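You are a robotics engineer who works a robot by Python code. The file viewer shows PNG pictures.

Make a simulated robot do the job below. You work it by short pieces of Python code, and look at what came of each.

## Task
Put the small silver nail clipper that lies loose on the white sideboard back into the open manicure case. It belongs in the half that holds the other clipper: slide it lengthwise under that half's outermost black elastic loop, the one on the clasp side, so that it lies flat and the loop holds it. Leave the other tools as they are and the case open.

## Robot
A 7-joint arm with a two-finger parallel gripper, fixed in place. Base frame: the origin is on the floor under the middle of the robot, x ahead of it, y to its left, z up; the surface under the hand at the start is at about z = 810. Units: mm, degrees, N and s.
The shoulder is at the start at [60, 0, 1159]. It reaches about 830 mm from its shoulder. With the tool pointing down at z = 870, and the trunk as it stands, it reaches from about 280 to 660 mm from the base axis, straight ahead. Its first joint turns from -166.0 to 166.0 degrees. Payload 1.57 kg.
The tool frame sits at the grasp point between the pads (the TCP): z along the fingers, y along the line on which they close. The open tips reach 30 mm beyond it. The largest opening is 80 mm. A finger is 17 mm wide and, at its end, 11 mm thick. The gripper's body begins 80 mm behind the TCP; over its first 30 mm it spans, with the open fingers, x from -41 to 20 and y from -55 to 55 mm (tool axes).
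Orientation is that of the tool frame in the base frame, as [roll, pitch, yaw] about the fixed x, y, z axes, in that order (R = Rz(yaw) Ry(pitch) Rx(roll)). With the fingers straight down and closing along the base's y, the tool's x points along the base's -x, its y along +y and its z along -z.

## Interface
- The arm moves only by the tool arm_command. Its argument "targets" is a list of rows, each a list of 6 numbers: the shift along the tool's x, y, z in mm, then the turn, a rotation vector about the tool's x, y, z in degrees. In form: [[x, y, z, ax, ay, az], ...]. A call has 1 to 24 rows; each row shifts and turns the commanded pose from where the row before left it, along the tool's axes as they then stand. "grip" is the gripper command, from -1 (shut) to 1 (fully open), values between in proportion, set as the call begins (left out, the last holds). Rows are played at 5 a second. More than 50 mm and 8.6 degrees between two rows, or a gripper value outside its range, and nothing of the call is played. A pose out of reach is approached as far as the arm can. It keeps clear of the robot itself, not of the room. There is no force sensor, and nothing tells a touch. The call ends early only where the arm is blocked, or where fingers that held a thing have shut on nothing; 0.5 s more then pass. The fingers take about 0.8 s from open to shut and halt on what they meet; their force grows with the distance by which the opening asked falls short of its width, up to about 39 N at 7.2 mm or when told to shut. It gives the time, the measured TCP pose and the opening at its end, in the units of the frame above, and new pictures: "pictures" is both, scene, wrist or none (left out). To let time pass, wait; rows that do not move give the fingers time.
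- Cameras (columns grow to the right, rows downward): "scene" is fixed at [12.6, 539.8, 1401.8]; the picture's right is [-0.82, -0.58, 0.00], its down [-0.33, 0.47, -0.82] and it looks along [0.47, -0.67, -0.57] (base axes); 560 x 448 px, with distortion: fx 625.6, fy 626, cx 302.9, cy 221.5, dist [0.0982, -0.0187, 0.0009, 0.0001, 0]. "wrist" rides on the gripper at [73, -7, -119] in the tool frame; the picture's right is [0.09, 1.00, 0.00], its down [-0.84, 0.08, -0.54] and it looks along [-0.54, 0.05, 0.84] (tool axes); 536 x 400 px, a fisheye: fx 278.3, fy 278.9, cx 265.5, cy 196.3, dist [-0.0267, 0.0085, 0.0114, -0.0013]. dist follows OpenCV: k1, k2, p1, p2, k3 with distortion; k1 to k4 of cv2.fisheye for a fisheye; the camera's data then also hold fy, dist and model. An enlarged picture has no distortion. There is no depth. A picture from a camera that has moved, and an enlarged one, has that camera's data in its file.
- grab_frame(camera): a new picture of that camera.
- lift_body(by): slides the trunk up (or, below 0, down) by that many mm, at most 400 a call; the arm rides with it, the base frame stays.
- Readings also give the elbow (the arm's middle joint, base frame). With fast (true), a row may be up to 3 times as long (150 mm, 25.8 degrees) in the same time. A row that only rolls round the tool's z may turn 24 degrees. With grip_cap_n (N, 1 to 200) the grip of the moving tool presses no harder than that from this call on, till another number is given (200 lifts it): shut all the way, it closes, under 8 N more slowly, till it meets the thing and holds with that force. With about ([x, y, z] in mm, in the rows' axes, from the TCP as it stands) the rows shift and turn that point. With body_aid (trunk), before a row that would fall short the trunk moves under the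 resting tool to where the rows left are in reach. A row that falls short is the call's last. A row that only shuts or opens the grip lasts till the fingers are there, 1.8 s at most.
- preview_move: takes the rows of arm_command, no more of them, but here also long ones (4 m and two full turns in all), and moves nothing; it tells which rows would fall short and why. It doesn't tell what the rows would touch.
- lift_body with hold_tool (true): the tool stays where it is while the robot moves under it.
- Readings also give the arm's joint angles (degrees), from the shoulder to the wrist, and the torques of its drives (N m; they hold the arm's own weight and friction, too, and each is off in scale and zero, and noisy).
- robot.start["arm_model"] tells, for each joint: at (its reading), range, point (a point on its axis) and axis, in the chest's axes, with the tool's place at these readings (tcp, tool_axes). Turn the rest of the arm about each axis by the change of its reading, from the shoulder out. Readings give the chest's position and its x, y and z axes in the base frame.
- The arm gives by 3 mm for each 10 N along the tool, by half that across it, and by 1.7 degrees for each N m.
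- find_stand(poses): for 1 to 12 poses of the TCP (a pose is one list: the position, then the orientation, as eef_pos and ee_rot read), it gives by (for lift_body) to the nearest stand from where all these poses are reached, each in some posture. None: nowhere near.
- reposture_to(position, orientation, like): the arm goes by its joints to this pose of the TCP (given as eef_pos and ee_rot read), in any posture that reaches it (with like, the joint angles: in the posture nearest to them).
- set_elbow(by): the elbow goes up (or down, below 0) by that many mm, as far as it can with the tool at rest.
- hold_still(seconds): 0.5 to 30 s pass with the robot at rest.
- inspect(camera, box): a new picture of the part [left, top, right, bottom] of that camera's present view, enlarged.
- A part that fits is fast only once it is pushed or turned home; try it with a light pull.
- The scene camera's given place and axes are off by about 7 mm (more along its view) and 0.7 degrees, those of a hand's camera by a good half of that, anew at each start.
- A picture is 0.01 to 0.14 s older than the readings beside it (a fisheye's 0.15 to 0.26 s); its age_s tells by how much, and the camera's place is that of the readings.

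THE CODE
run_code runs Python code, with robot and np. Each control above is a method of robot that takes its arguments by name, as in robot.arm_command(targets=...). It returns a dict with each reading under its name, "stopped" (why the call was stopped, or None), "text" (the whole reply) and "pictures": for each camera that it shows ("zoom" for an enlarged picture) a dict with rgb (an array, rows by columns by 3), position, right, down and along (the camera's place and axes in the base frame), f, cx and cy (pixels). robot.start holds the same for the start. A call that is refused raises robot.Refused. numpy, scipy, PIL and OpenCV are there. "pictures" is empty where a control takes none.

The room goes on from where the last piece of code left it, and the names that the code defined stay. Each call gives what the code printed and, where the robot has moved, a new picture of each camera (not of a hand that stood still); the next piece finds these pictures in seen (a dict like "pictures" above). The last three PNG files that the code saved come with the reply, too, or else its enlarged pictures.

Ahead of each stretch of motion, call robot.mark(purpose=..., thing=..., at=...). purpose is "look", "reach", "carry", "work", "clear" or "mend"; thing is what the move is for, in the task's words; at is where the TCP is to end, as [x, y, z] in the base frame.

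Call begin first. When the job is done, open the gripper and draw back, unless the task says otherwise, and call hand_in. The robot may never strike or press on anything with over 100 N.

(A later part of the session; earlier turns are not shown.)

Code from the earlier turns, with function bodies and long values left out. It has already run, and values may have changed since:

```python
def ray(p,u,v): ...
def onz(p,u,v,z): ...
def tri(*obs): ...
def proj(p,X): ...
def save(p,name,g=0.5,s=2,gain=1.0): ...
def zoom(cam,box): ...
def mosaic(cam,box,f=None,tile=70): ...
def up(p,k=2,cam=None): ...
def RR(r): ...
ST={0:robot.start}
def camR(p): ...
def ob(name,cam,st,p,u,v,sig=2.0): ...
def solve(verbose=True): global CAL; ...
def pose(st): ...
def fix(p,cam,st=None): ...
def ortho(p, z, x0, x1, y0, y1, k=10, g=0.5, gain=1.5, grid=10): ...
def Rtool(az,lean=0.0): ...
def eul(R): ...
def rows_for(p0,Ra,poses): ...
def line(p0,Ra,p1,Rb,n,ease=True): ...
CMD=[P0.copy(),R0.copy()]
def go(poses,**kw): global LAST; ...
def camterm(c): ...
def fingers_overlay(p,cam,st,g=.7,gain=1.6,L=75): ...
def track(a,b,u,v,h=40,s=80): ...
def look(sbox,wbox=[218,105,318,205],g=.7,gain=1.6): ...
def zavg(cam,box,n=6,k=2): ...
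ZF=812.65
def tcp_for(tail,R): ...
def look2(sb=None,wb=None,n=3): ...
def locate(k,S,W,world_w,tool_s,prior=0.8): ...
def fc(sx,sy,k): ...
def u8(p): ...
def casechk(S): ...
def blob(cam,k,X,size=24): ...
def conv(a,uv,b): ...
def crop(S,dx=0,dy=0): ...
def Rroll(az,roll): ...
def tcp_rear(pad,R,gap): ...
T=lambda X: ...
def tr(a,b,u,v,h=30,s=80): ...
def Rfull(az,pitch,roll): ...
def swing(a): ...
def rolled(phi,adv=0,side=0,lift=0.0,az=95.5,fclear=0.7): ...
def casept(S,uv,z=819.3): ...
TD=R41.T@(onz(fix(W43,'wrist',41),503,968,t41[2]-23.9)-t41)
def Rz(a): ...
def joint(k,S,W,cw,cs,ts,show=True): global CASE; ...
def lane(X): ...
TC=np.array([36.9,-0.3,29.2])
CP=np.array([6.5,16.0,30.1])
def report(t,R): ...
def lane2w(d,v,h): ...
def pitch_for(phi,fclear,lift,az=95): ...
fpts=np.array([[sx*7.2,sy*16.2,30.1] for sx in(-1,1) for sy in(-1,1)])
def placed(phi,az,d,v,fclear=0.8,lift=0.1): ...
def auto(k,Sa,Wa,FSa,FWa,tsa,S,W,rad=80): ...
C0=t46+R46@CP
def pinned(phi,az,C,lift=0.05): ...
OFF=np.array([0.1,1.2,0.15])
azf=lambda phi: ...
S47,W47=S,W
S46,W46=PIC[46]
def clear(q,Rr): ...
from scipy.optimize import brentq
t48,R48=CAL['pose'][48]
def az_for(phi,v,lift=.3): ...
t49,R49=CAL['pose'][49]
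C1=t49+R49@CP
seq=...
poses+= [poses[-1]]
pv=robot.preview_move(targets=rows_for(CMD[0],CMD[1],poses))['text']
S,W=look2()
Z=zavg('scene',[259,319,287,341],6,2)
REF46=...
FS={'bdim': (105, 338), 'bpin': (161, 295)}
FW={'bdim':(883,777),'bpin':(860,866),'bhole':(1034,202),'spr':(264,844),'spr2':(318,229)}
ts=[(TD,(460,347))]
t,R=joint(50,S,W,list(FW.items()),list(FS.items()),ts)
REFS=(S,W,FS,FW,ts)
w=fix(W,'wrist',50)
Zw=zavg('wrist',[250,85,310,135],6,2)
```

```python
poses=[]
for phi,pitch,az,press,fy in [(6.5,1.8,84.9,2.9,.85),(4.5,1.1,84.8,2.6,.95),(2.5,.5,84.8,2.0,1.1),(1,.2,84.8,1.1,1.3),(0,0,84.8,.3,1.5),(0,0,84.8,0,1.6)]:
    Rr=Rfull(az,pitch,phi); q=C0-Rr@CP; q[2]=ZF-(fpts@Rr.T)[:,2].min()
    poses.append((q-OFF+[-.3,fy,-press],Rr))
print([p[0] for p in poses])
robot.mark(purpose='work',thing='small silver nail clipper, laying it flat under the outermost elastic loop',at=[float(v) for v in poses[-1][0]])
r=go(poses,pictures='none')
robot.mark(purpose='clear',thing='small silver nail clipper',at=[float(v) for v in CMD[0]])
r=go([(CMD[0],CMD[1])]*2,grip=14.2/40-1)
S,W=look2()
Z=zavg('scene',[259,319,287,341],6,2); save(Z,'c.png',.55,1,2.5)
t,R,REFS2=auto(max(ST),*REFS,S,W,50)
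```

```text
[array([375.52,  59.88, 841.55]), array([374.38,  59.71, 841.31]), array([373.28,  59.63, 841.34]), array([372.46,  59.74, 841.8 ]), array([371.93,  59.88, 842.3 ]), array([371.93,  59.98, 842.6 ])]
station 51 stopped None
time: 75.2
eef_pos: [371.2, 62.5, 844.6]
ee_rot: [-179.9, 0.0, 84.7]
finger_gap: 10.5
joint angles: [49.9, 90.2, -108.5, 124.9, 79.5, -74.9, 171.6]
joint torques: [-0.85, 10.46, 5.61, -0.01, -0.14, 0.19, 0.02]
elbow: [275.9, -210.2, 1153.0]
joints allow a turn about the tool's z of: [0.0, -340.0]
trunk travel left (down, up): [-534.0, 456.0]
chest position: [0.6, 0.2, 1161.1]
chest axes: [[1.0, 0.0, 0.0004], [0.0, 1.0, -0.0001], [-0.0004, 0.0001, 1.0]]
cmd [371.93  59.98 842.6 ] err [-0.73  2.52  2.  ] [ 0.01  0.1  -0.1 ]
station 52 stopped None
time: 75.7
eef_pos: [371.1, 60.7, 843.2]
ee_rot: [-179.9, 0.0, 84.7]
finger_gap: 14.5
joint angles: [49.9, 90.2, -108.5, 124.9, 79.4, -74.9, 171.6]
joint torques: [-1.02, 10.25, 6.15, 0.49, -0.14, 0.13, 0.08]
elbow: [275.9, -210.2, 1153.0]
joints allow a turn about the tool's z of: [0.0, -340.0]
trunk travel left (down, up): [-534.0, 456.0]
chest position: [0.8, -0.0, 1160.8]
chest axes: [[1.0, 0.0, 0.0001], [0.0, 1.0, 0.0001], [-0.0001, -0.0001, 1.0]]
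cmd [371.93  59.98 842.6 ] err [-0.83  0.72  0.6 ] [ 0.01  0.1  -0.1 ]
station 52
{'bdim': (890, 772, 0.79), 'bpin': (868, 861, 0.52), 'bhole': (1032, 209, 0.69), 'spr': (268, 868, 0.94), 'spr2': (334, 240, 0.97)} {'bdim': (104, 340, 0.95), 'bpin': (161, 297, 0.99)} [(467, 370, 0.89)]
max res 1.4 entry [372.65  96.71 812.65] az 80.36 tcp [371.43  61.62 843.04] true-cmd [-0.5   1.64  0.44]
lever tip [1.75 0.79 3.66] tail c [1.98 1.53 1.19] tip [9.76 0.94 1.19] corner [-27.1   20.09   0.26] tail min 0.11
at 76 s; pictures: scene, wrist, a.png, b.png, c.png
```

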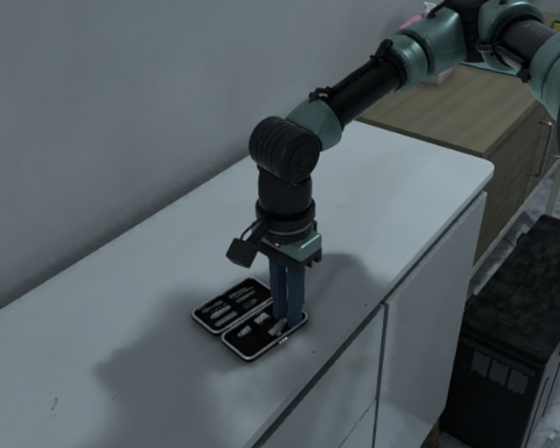

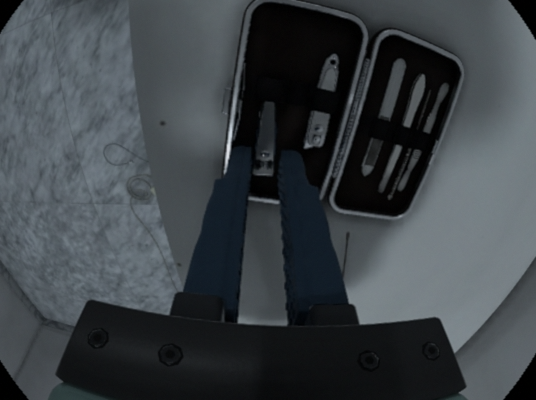

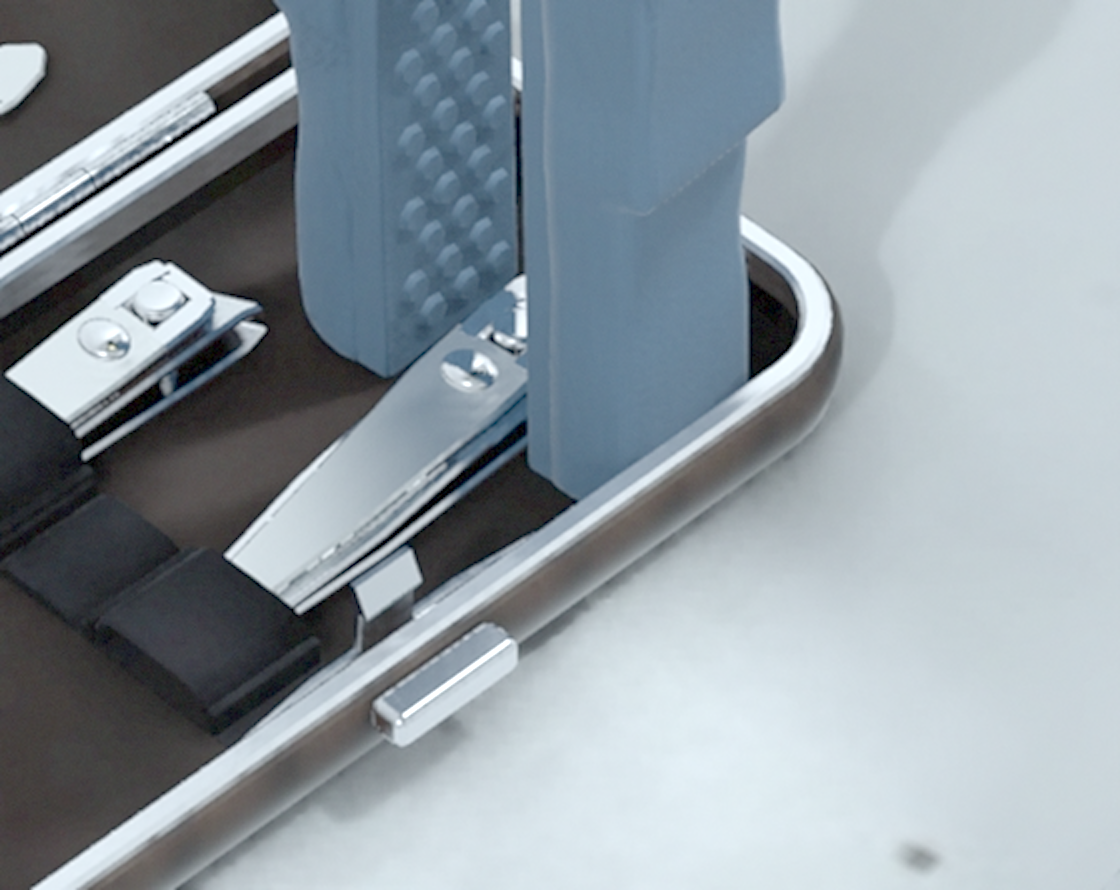

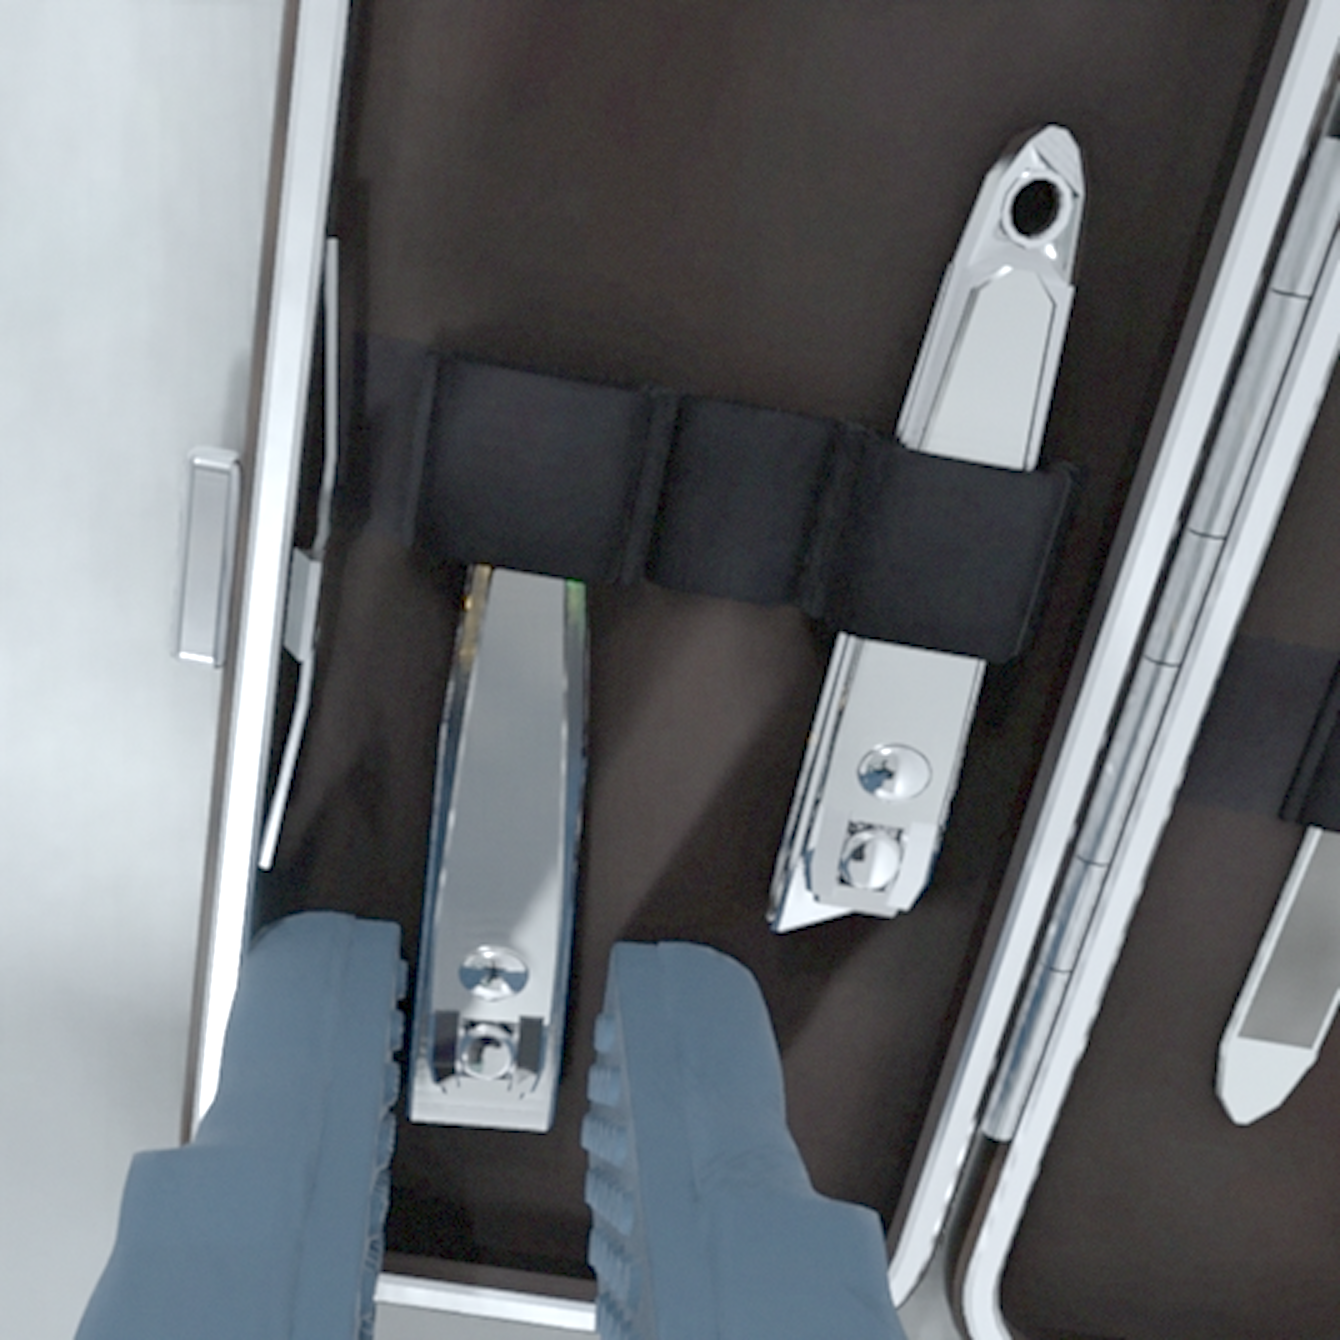

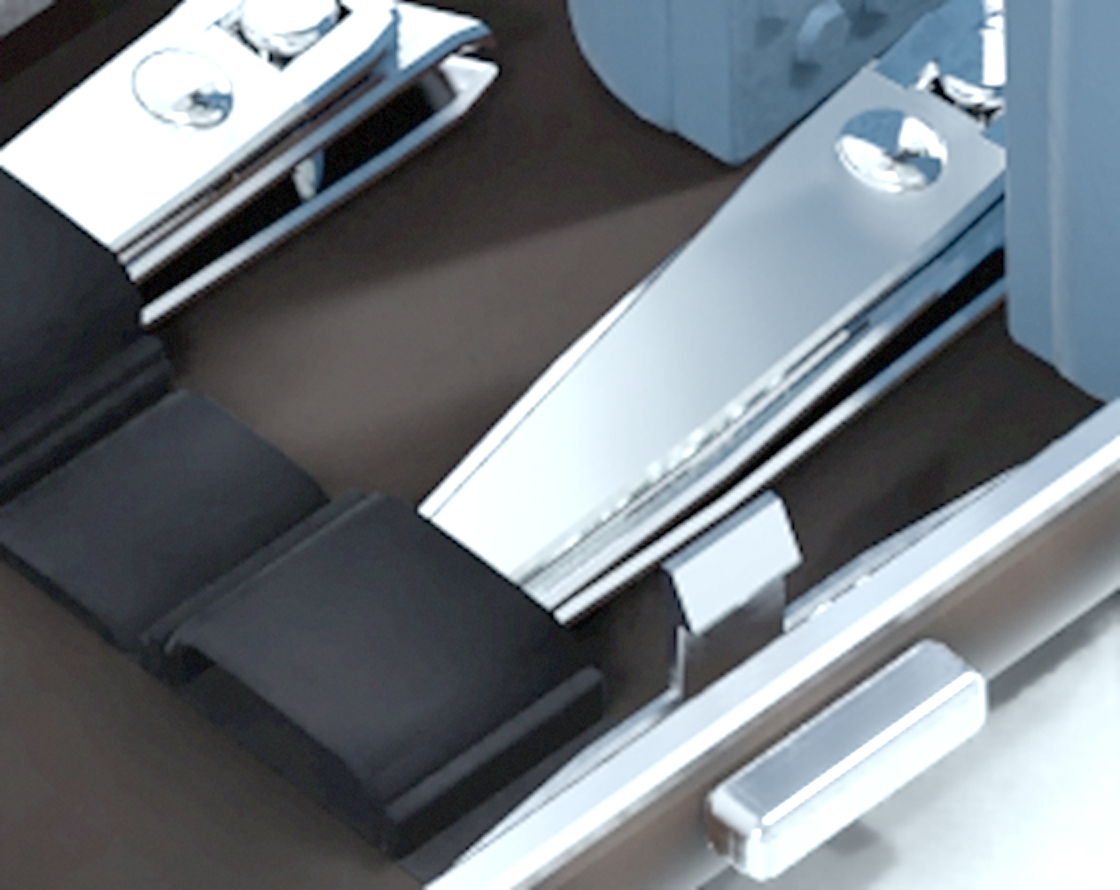

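```python
k=max(ST); w=fix(W,'wrist',k)
hd=[lane(onz(w,*uv,ZF+3)) for uv in [(411,1122),(549,1131)]]; print('head',hd, 'dimple',lane(onz(w,494,973,ZF+8.2)))
Wf=zavg('wrist',[225,0,385,120],3,2.5); save(Wf,'c.png',.5,1,2); WF52=Wf
RT=Rroll(CASE[1]-90+4.0,1.6); GAP=76
pT=tcp_rear(lane2w(-41.4,5.0,1.5),RT,GAP); print(pT)
for sx in (-8.5,8.5):
    for y in (-GAP/2-11.15,-GAP/2,GAP/2,GAP/2+11.15): print(lane(pT+RT@np.array([sx,y,30])),end=' ')
    print()
p0,R0=CMD[0].copy(),CMD[1]
robot.mark(purpose='clear',thing='small silver nail clipper',at=[float(v) for v in p0+[0,0,14]])
r=go([(p0+[.2,0,2],R0),(p0+[.3,0,7],R0),(p0+[.3,0,14],R0)],pictures='none')
ph=pT-[0,1.0,0]+[0,0,10]
poses=line(CMD[0],R0,ph,RT,10)
poses=[(p+[0,0,9*np.sin(np.pi*(i+1)/10)**.7 if i<9 else 0],Rr) for i,(p,Rr) in enumerate(poses)]
# yaw rows are pure rolls about the tool's z only approximately, so keep them under the general limit
poses=line(CMD[0],R0,ph,RT,14); poses=[(p+[0,0,9*max(0,np.sin(np.pi*(i+1)/14))**.7],Rr) for i,(p,Rr) in enumerate(poses)]
poses+=[poses[-1]]
robot.mark(purpose='reach',thing='head of the small silver nail clipper, and the case lining to hold it still',at=[float(v) for v in pT])
r=go(poses,grip=GAP/40-1)
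SB2=[250,295,330,359]; WB2=[160,60,370,270]
S,W=look2(SB2,WB2)
```

```text
head [array([-42.53,  -0.93,   3.  ]), array([-41.51,   9.82,   3.  ])] dimple [-26.7    3.02   8.2 ]
[374.46  93.69 843.08]
[-51.93  14.26   1.81] [-40.81  13.48   1.5 ] [34.98  8.18 -0.62] [46.1   7.4  -0.93] 
[-53.11  -2.7    1.81] [-41.99  -3.48   1.5 ] [33.79 -8.78 -0.62] [44.91 -9.56 -0.93] 
station 53 stopped None
time: 76.7
eef_pos: [372.0, 61.1, 856.1]
ee_rot: [-179.9, 0.0, 84.7]
finger_gap: 14.5
joint angles: [50.4, 91.3, -106.4, 125.6, 81.4, -76.1, 171.4]
joint torques: [-0.69, 11.58, 7.13, 0.15, -0.08, -0.01, 0.1]
elbow: [277.6, -215.0, 1159.3]
joints allow a turn about the tool's z of: [0.0, -340.0]
trunk travel left (down, up): [-534.0, 456.0]
chest position: [0.9, 0.1, 1160.8]
chest axes: [[1.0, 0.0, 0.0], [0.0, 1.0, 0.0], [0.0, 0.0, 1.0]]
cmd [372.23  59.98 856.6 ] err [-0.23  1.12 -0.5 ] [ 0.01  0.1  -0.1 ]
station 54 stopped None
time: 79.7
eef_pos: [374.1, 93.5, 853.0]
ee_rot: [-178.1, -0.2, 174.1]
finger_gap: 75.7
joint angles: [41.5, 94.4, -107.9, 122.7, 84.0, -74.3, 87.4]
joint torques: [-0.99, 10.66, 6.44, -0.44, -0.13, 0.08, 0.05]
elbow: [302.2, -176.7, 1174.5]
joints allow a turn about the tool's z of: [100.0, -260.0]
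trunk travel left (down, up): [-534.0, 456.0]
chest position: [1.1, 0.3, 1158.9]
chest axes: [[1.0, 0.0, 0.0], [0.0, 1.0, 0.0], [0.0, 0.0, 1.0]]
cmd [374.46  92.69 853.08] err [-0.36  0.81 -0.08] [-0.28  0.23 -0.26]
station 54
at 80 s; pictures: scene, wrist, c.png, a.png, b.png
```

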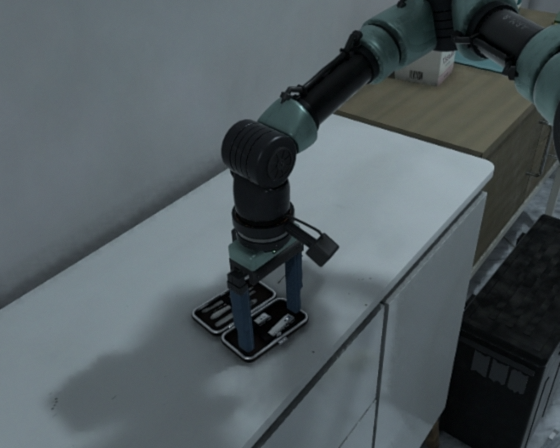

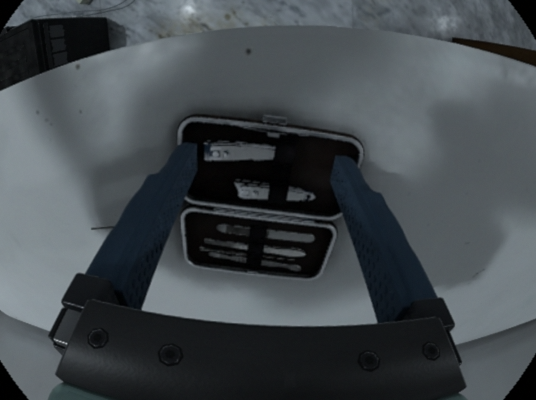

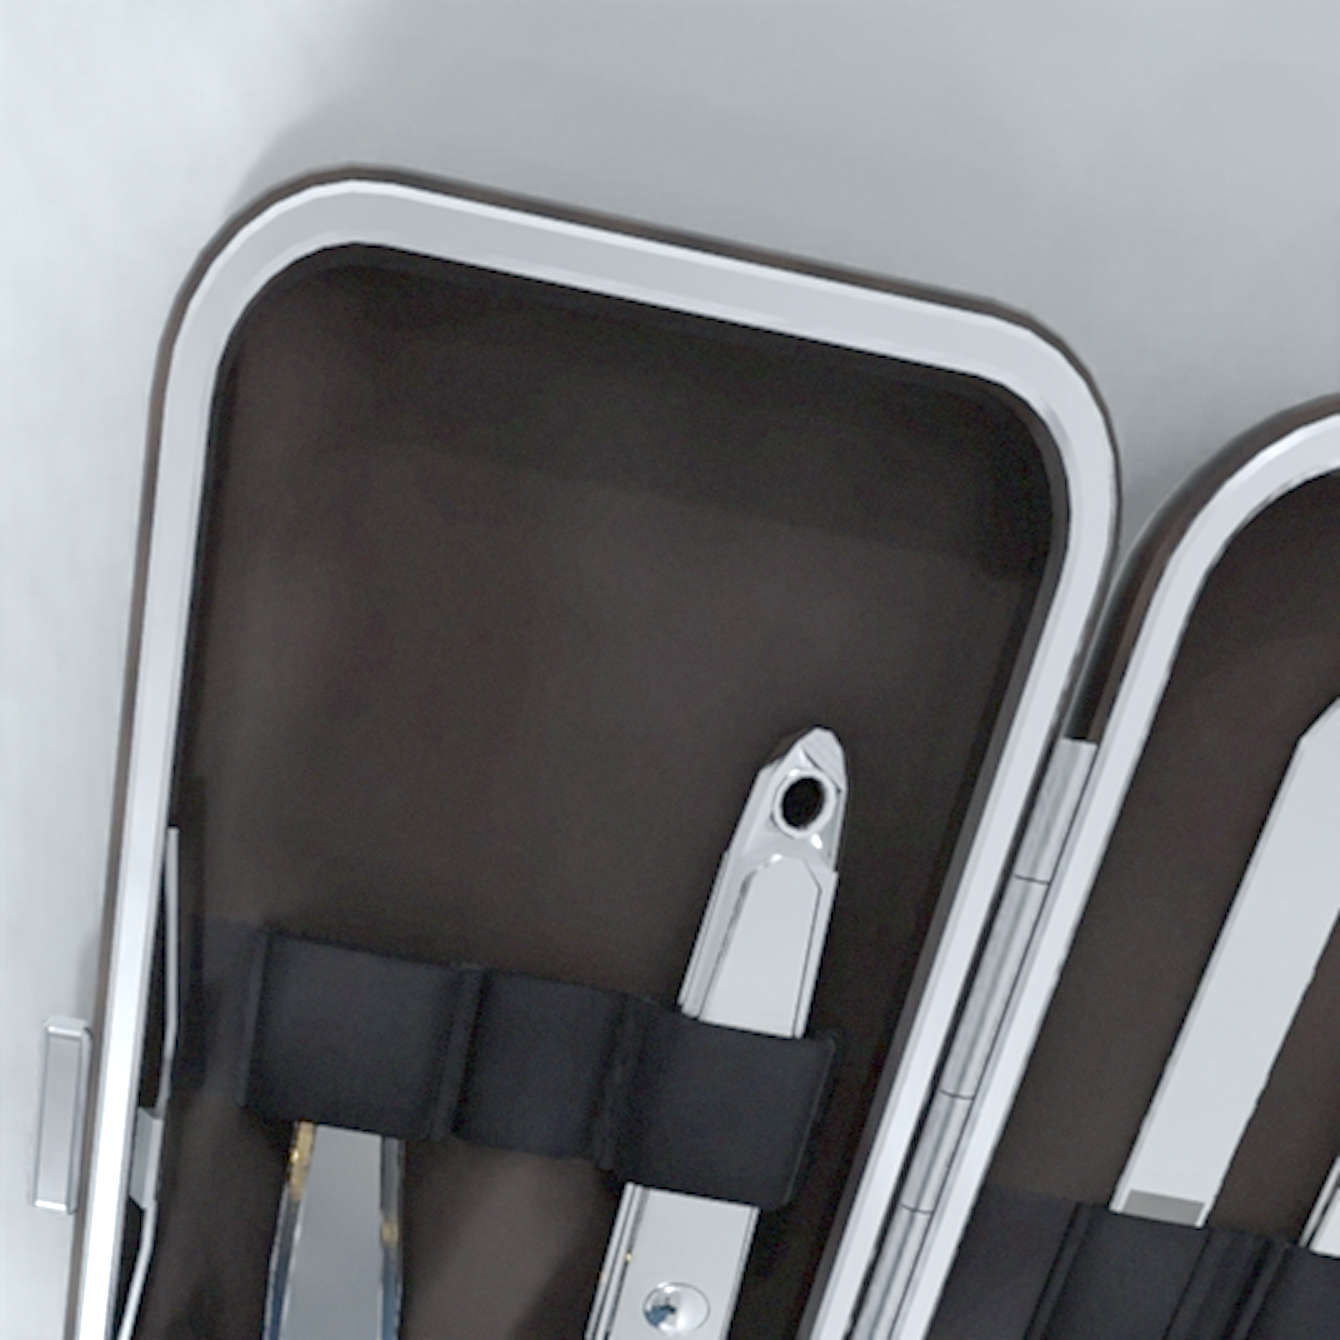

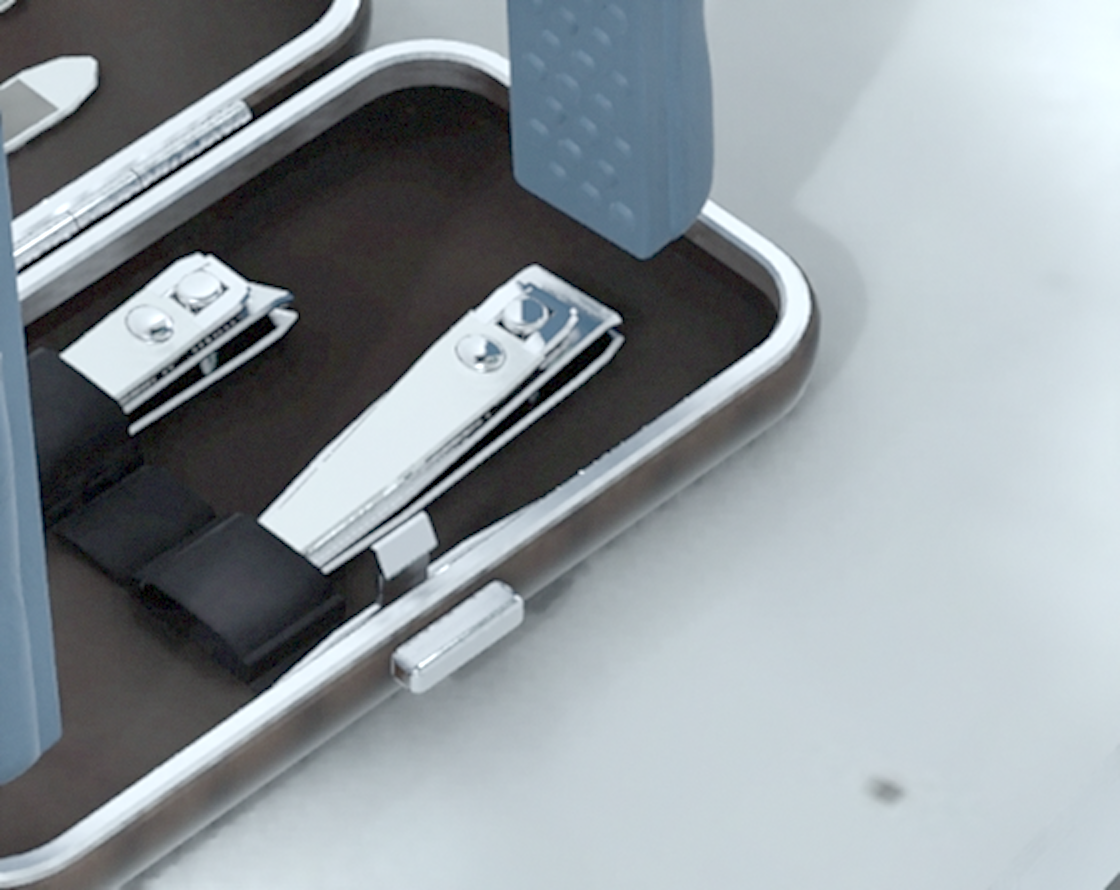

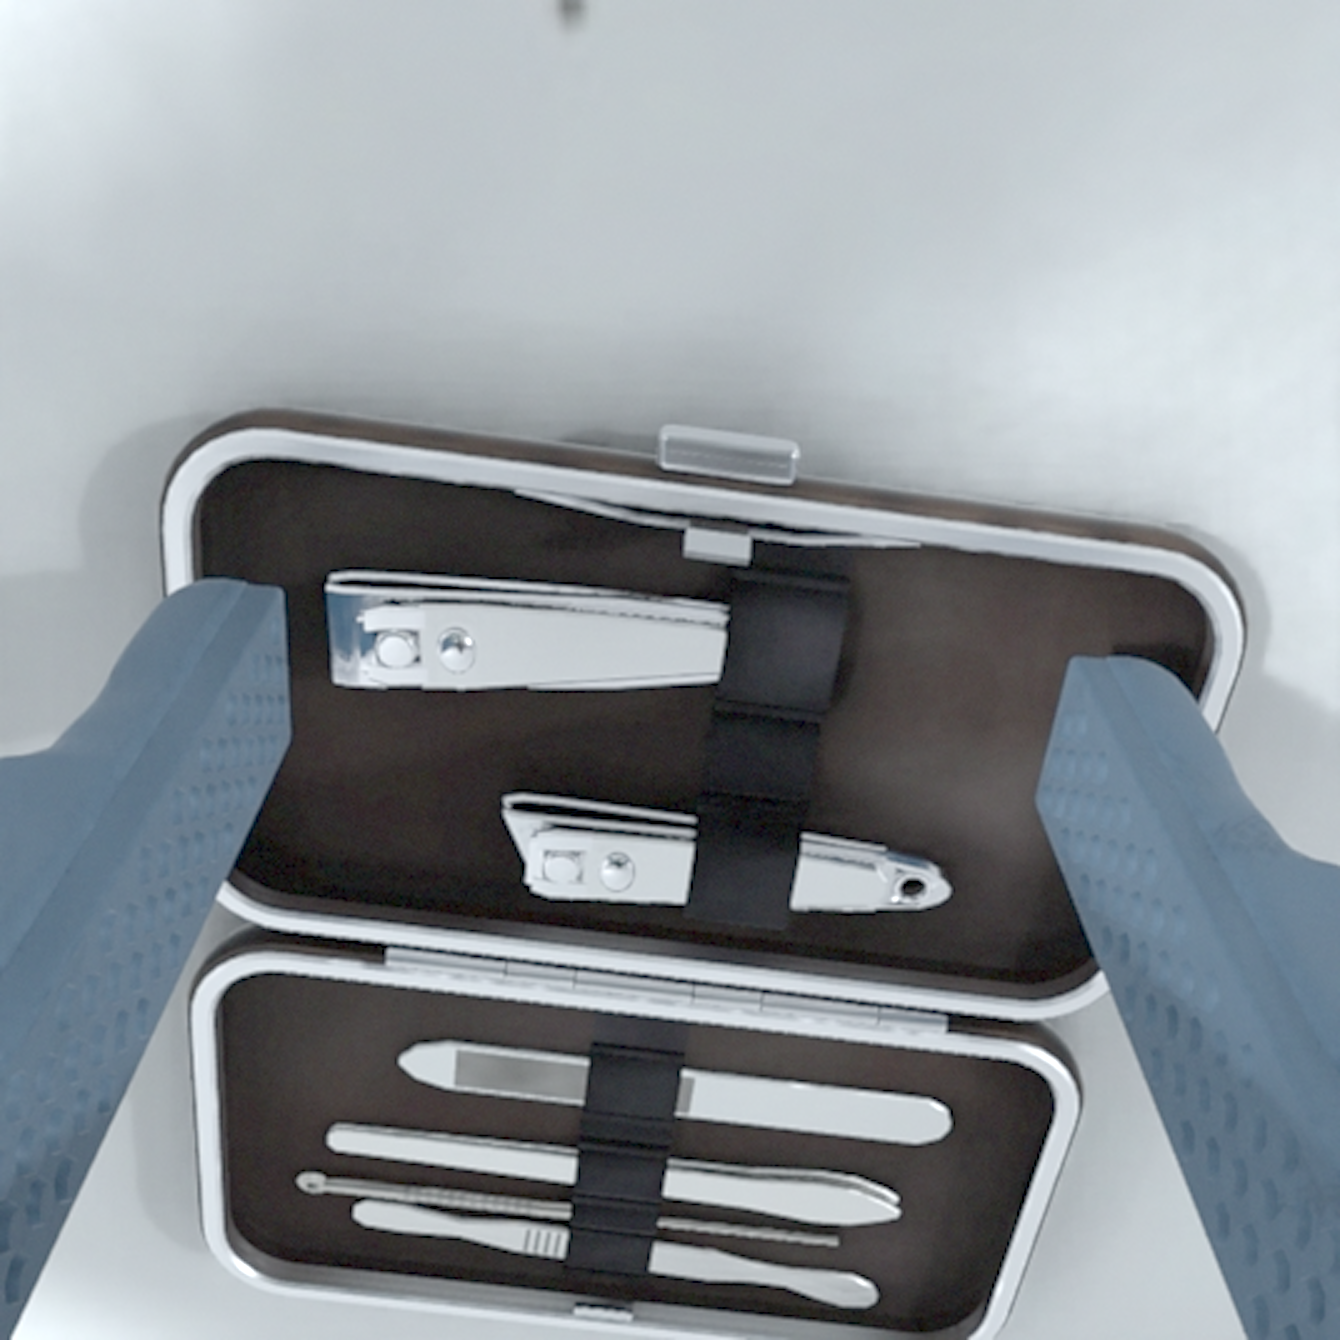

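```python
k=54; S54,W54=S,W
FS={'bdim':(150,323),'bpin':(199,284)}
FW={'bdim':(617,871),'bpin':(562,868),'bhole':(911,887),'spr':(516,491),'spr2':(920,545)}
ts=[(fc(1,-1,k),(643,259)),(fc(-1,-1,k),(518,184))]
t,R=joint(k,S,W,list(FW.items()),list(FS.items()),ts)
w=fix(W,'wrist',k); s=fix(S,'scene')
for n,us,uw in [('up wall',(620,320),(326,588)),('low wall',(624,340),(329,574)),('up hinge',(533,265),(332,683)),('dim',(480,353),(456,650)),('pin',(525,312),(397,650))]:
    X=tri((s,*us),(w,*uw)); print(n,lane(X[0] if isinstance(X,tuple) else X),X[1] if isinstance(X,tuple) else '')
for uv in [(192,530),(194,575)]: print('near rim',lane(onz(w,*uv,819.2)))
for uv in [(705,216),(750,243)]: print('near rim s',lane(onz(s,*uv,819.2)))
w52=fix(WF52,'wrist',52)
for uv in [(200,500),(217,370),(250,305),(300,260),(360,244),(500,273),(900,358)]: print('far rim',lane(onz(w52,*uv,819.2)))
for sx in (-1,1):
    for sy in (-1,1): X=t+R@np.array(fc(sx,sy,k)); print(sx,sy,lane(X),proj(w,X))
print(CAL['w'],CAL['dg'],CAL['tip'])
g=75.7
for sx in (-6,6):
    for y in (-g/2-11.15,-g/2,g/2,g/2+11.15): print(lane(t+R@np.array([sx,y,30])),end=' ')
    print()
```

```text
max res 2.3 entry [372.07  96.47 812.65] az 81.67 tcp [375.35  92.74 852.15] true-cmd [ 0.9   0.04 -0.92]
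up wall [-40.82  -0.89   3.73] [0.62, 0.62]
low wall [-41.07  -1.26   1.17] [0.53, 0.53]
up hinge [-39.73   9.21   4.88] [0.42, 0.42]
dim [-26.81   3.06   6.51] [0.2, 0.2]
pin [-32.62   3.16   7.74] [0.4, 0.4]
near rim [-53.02  -5.63   6.55]
near rim [-53.    -0.98   6.55]
near rim s [-54.52   0.37   6.55]
near rim s [-54.8   -5.24   6.55]
far rim [ 36.51 -13.33   6.55]
far rim [ 42.9  -13.     6.55]
far rim [ 46.15 -11.43   6.55]
far rim [48.56 -8.83  6.55]
far rim [49.74 -5.52  6.55]
far rim [49.62  2.67  6.55]
far rim [49.15 26.72  6.55]
-1 -1 [-42.53  13.55  10.84] [[289.73 738.64]]
-1 1 [34.82 10.31  8.33] [[1037.05  798.89]]
1 -1 [-43.22  -2.83  10.89] [[281.79 587.45]]
1 1 [34.14 -6.07  8.38] [[1073.37  654.86]]
8.196244508882458 1.761336377420069 29.908431191981478
[-52.88  11.78  11.09] [-41.75  11.32  10.73] [33.85  8.15  8.27] [44.98  7.68  7.91] 
[-53.38  -0.21  11.13] [-42.25  -0.67  10.77] [33.35 -3.84  8.31] [44.48 -4.31  7.95]
at 80 s; pictures: none, as the robot has not moved
```

```python
AZT=-5.3
RT=Rroll(AZT,1.0); fwd=Rz(AZT)@np.array([0,1,0.])
p1=CMD[0]+fwd*0.6+[-.4,0,0]; 
poses=[(np.r_[p1[:2],z],RT) for z in (851.5,849,846.5,844.8,844,844)]
robot.mark(purpose='reach',thing='head of the small silver nail clipper, and the case lining to hold it still',at=[float(v) for v in poses[-1][0]])
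r=go(poses)
S,W=look2(SB2,WB2)
k=max(ST)
ts=[(fc(1,-1,k),(643,259)),(fc(-1,-1,k),(518,184))]
```

```text
station 55 stopped None
time: 81.0
eef_pos: [374.4, 96.0, 845.9]
ee_rot: [-178.7, 0.0, 174.5]
finger_gap: 75.7
joint angles: [41.6, 93.5, -108.9, 122.6, 82.6, -73.5, 87.1]
joint torques: [-0.73, 10.26, 5.06, -0.38, -0.12, 0.1, 0.06]
elbow: [303.8, -176.5, 1167.2]
joints allow a turn about the tool's z of: [100.0, -260.0]
trunk travel left (down, up): [-534.0, 456.0]
chest position: [0.8, 0.3, 1159.0]
chest axes: [[1.0, 0.0, 0.0003], [0.0, 1.0, 0.0], [-0.0003, 0.0, 1.0]]
cmd [374.11  93.29 844.  ] err [0.29 2.71 1.9 ] [-0.3   0.03 -0.2 ]
station 55
at 81 s; pictures: scene, wrist, a.png, b.png
```

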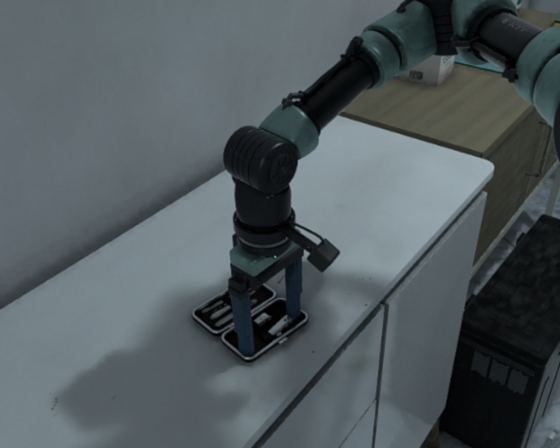

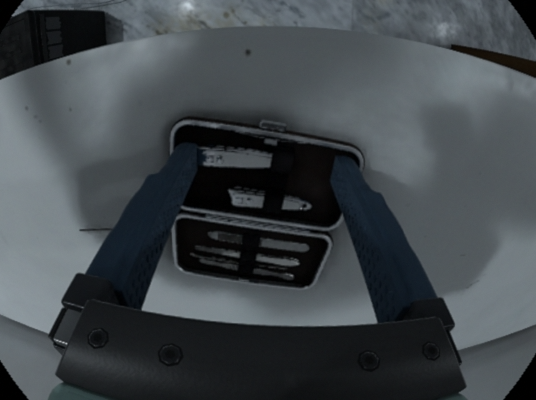

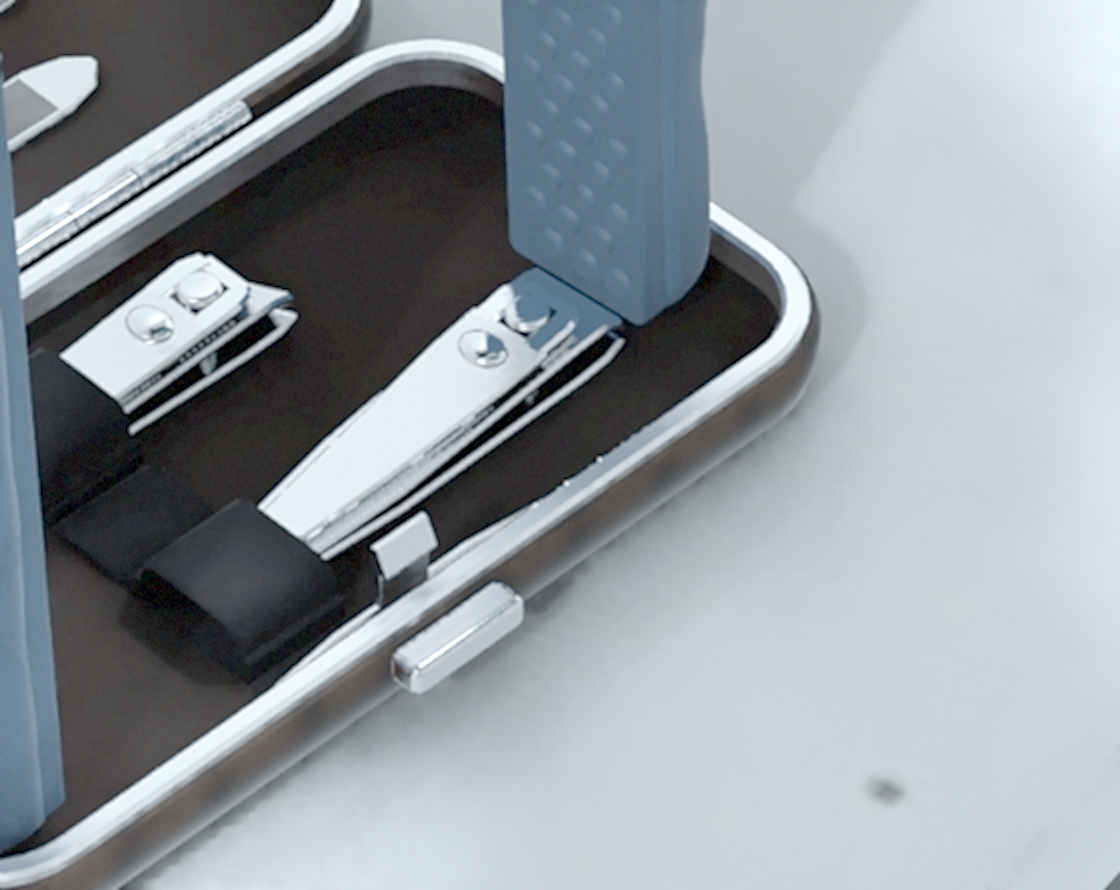

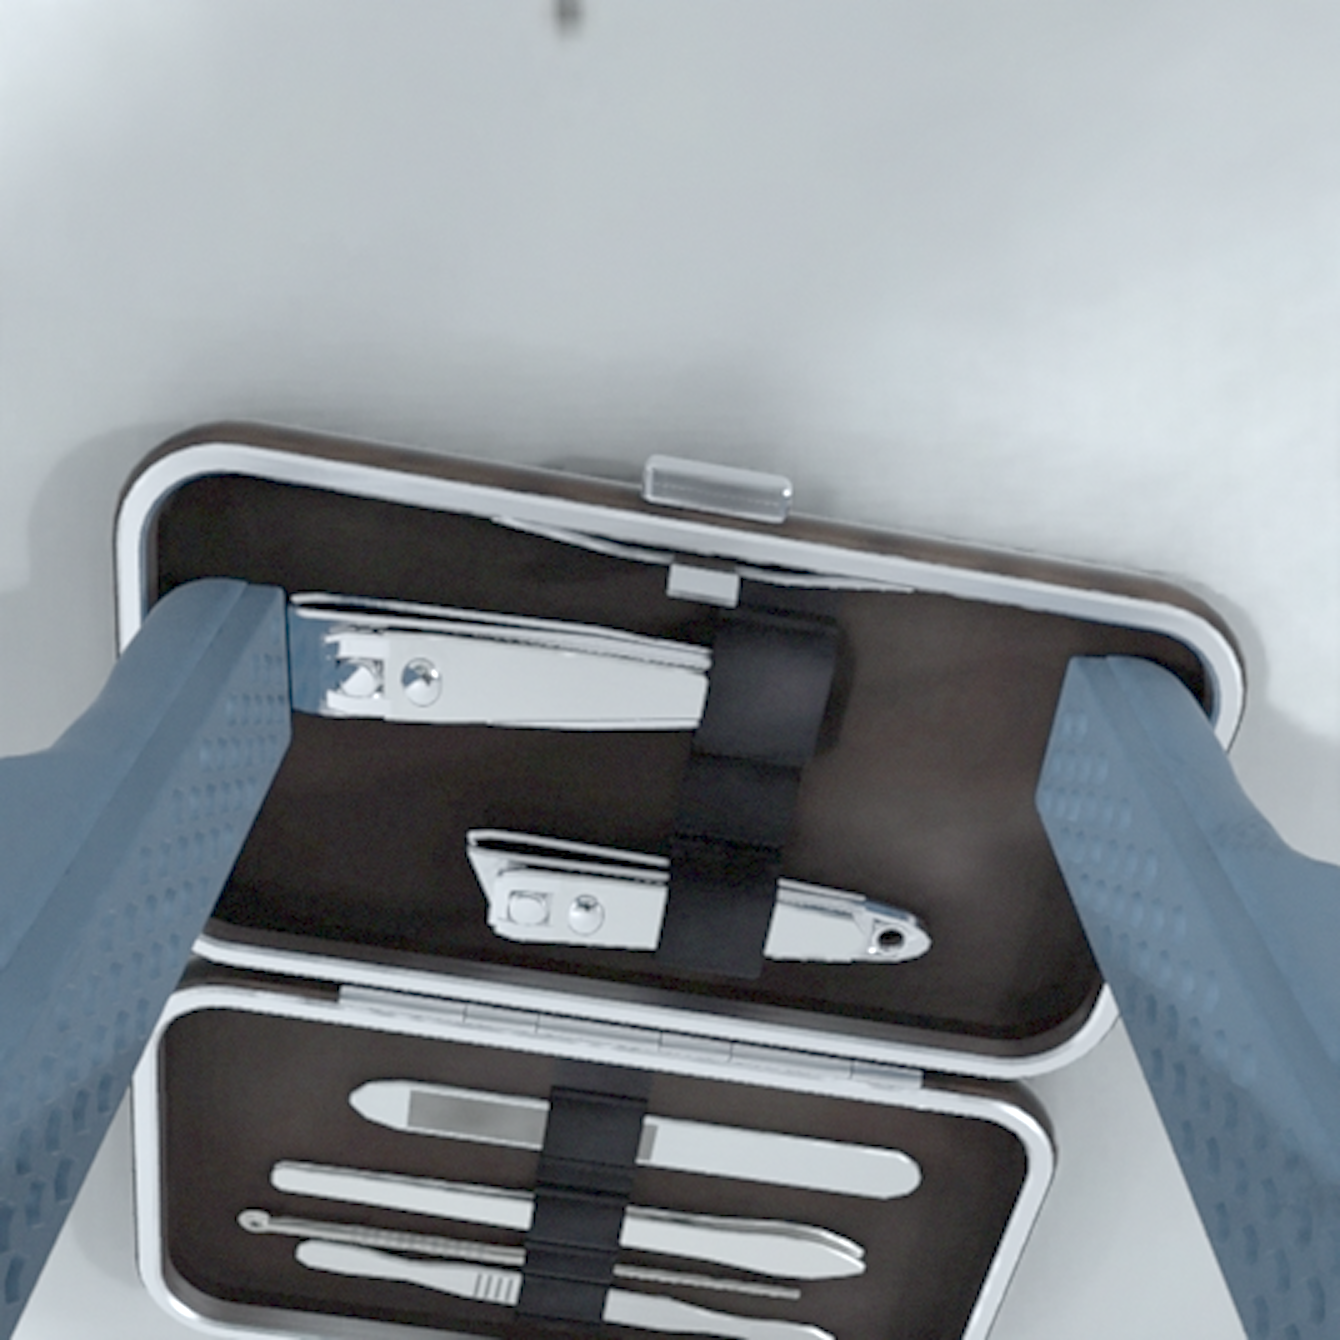

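```python
S55,W55=S,W
FW={'bdim':(586,914),'bpin':(527,908),'bhole':(888,939),'spr':(492,518),'spr2':(913,589)}
ts=[(fc(1,-1,k),(638,326)),(fc(-1,-1,k),(513,249))]
t,R=joint(k,S,W,list(FW.items()),list(FS.items()),ts)
w=fix(W,'wrist',k); s=fix(S,'scene')
for n,us,uw in [('up wall',(622,322),(289,610)),('low wall',(625,341),(291,595)),('dim',(483,346),(421,682))]:
    X=tri((s,*us),(w,*uw)); print(n,lane(X[0]),X[1])
for uv in [(143,560),(145,600)]: print('near rim',lane(onz(w,*uv,819.2)))
def fing(t,R,g):
    for sx in (-6,6):
        print([lane(t+R@np.array([sx,y,30])) for y in (-g/2-11.15,-g/2,g/2,g/2+11.15)])
fing(t,R,75.7)
```

```text
max res 1.6 entry [372.61  97.01 812.65] az 79.95 tcp [374.1   94.78 846.11] true-cmd [-0.01  1.49  2.11]
up wall [-41.27  -1.06   4.1 ] [0.24, 0.24]
low wall [-41.63  -1.3    1.47] [0.06, 0.06]
dim [-27.4    2.78   7.66] [0.03, 0.03]
near rim [-54.4   -4.56   6.55]
near rim [-54.28  -0.52   6.55]
[array([-50.97,  11.76,   4.58]), array([-39.86,  10.88,   4.33]), array([35.59,  4.9 ,  2.62]), array([46.7 ,  4.02,  2.36])]
[array([-51.92,  -0.2 ,   4.58]), array([-40.81,  -1.08,   4.33]), array([34.64, -7.07,  2.62]), array([45.75, -7.95,  2.36])]
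at 81 s; pictures: none, as the robot has not moved
```

```python
p1=CMD[0].copy()
P=lambda f,z:(np.r_[(p1+fwd*f)[:2],z],RT)
poses=[P(.3,846),P(.3,847.6),P(-.6,848),P(-1.5,847.6),P(-1.55,846),P(-1.55,844.5),P(-1.55,843.6),P(-1.55,843.6)]
robot.mark(purpose='mend',thing='finger behind the head of the small silver nail clipper',at=[float(v) for v in poses[-1][0]])
r=go(poses)
S,W=look2(SB2,WB2); k=max(ST)
REFS=(S55,W55,FS,FW,ts)
t,R,REFS=auto(k,*REFS,S,W,60); fing(t,R,75.7)
Z=zavg('scene',[259,319,287,341],6,2); save(Z,'c.png',.55,1,2.5)
```

```text
station 56 stopped None
time: 82.7
eef_pos: [373.7, 93.2, 843.9]
ee_rot: [-179.0, 0.0, 174.5]
finger_gap: 75.7
joint angles: [42.0, 93.1, -109.1, 122.7, 82.2, -73.3, 86.9]
joint torques: [-0.93, 10.95, 6.38, -0.6, -0.18, 0.01, 0.09]
elbow: [299.3, -182.0, 1163.4]
joints allow a turn about the tool's z of: [90.0, -260.0]
trunk travel left (down, up): [-534.0, 456.0]
chest position: [1.1, 0.3, 1158.9]
chest axes: [[1.0, 0.0, 0.0], [0.0, 1.0, 0.0], [0.0, 0.0, 1.0]]
cmd [373.97  91.75 843.6 ] err [-0.27  1.45  0.3 ] [ 0.  -0.  -0.2]
station 56
{'bdim': (597, 928, 0.99), 'bpin': (537, 922, 0.98), 'bhole': (901, 952, 0.99), 'spr': (506, 531, 0.99), 'spr2': (926, 601, 1.0)} {'bdim': (150, 323, 0.99), 'bpin': (199, 284, 1.0)} [(631, 327, 0.79), (524, 242, 0.76)]
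max res 7.4 entry [373.3   96.97 812.65] az 79.54 tcp [374.41  93.27 844.95] true-cmd [0.44 1.53 1.35]
lever tip [ -8.16 -34.7    5.58] tail c [ -7.46 -34.93   3.1 ] tip [ -8.14 -42.7    3.1 ] corner [11.39 -6.06  1.91] tail min 1.95
[array([-52.26,  12.04,   3.19]), array([-41.16,  11.07,   2.99]), array([34.24,  4.5 ,  1.62]), array([45.35,  3.53,  1.41])]
[array([-53.31,   0.08,   3.19]), array([-42.2 ,  -0.89,   2.99]), array([33.2 , -7.45,  1.61]), array([44.31, -8.42,  1.41])]
at 83 s; pictures: scene, wrist, a.png, b.png, c.png
```

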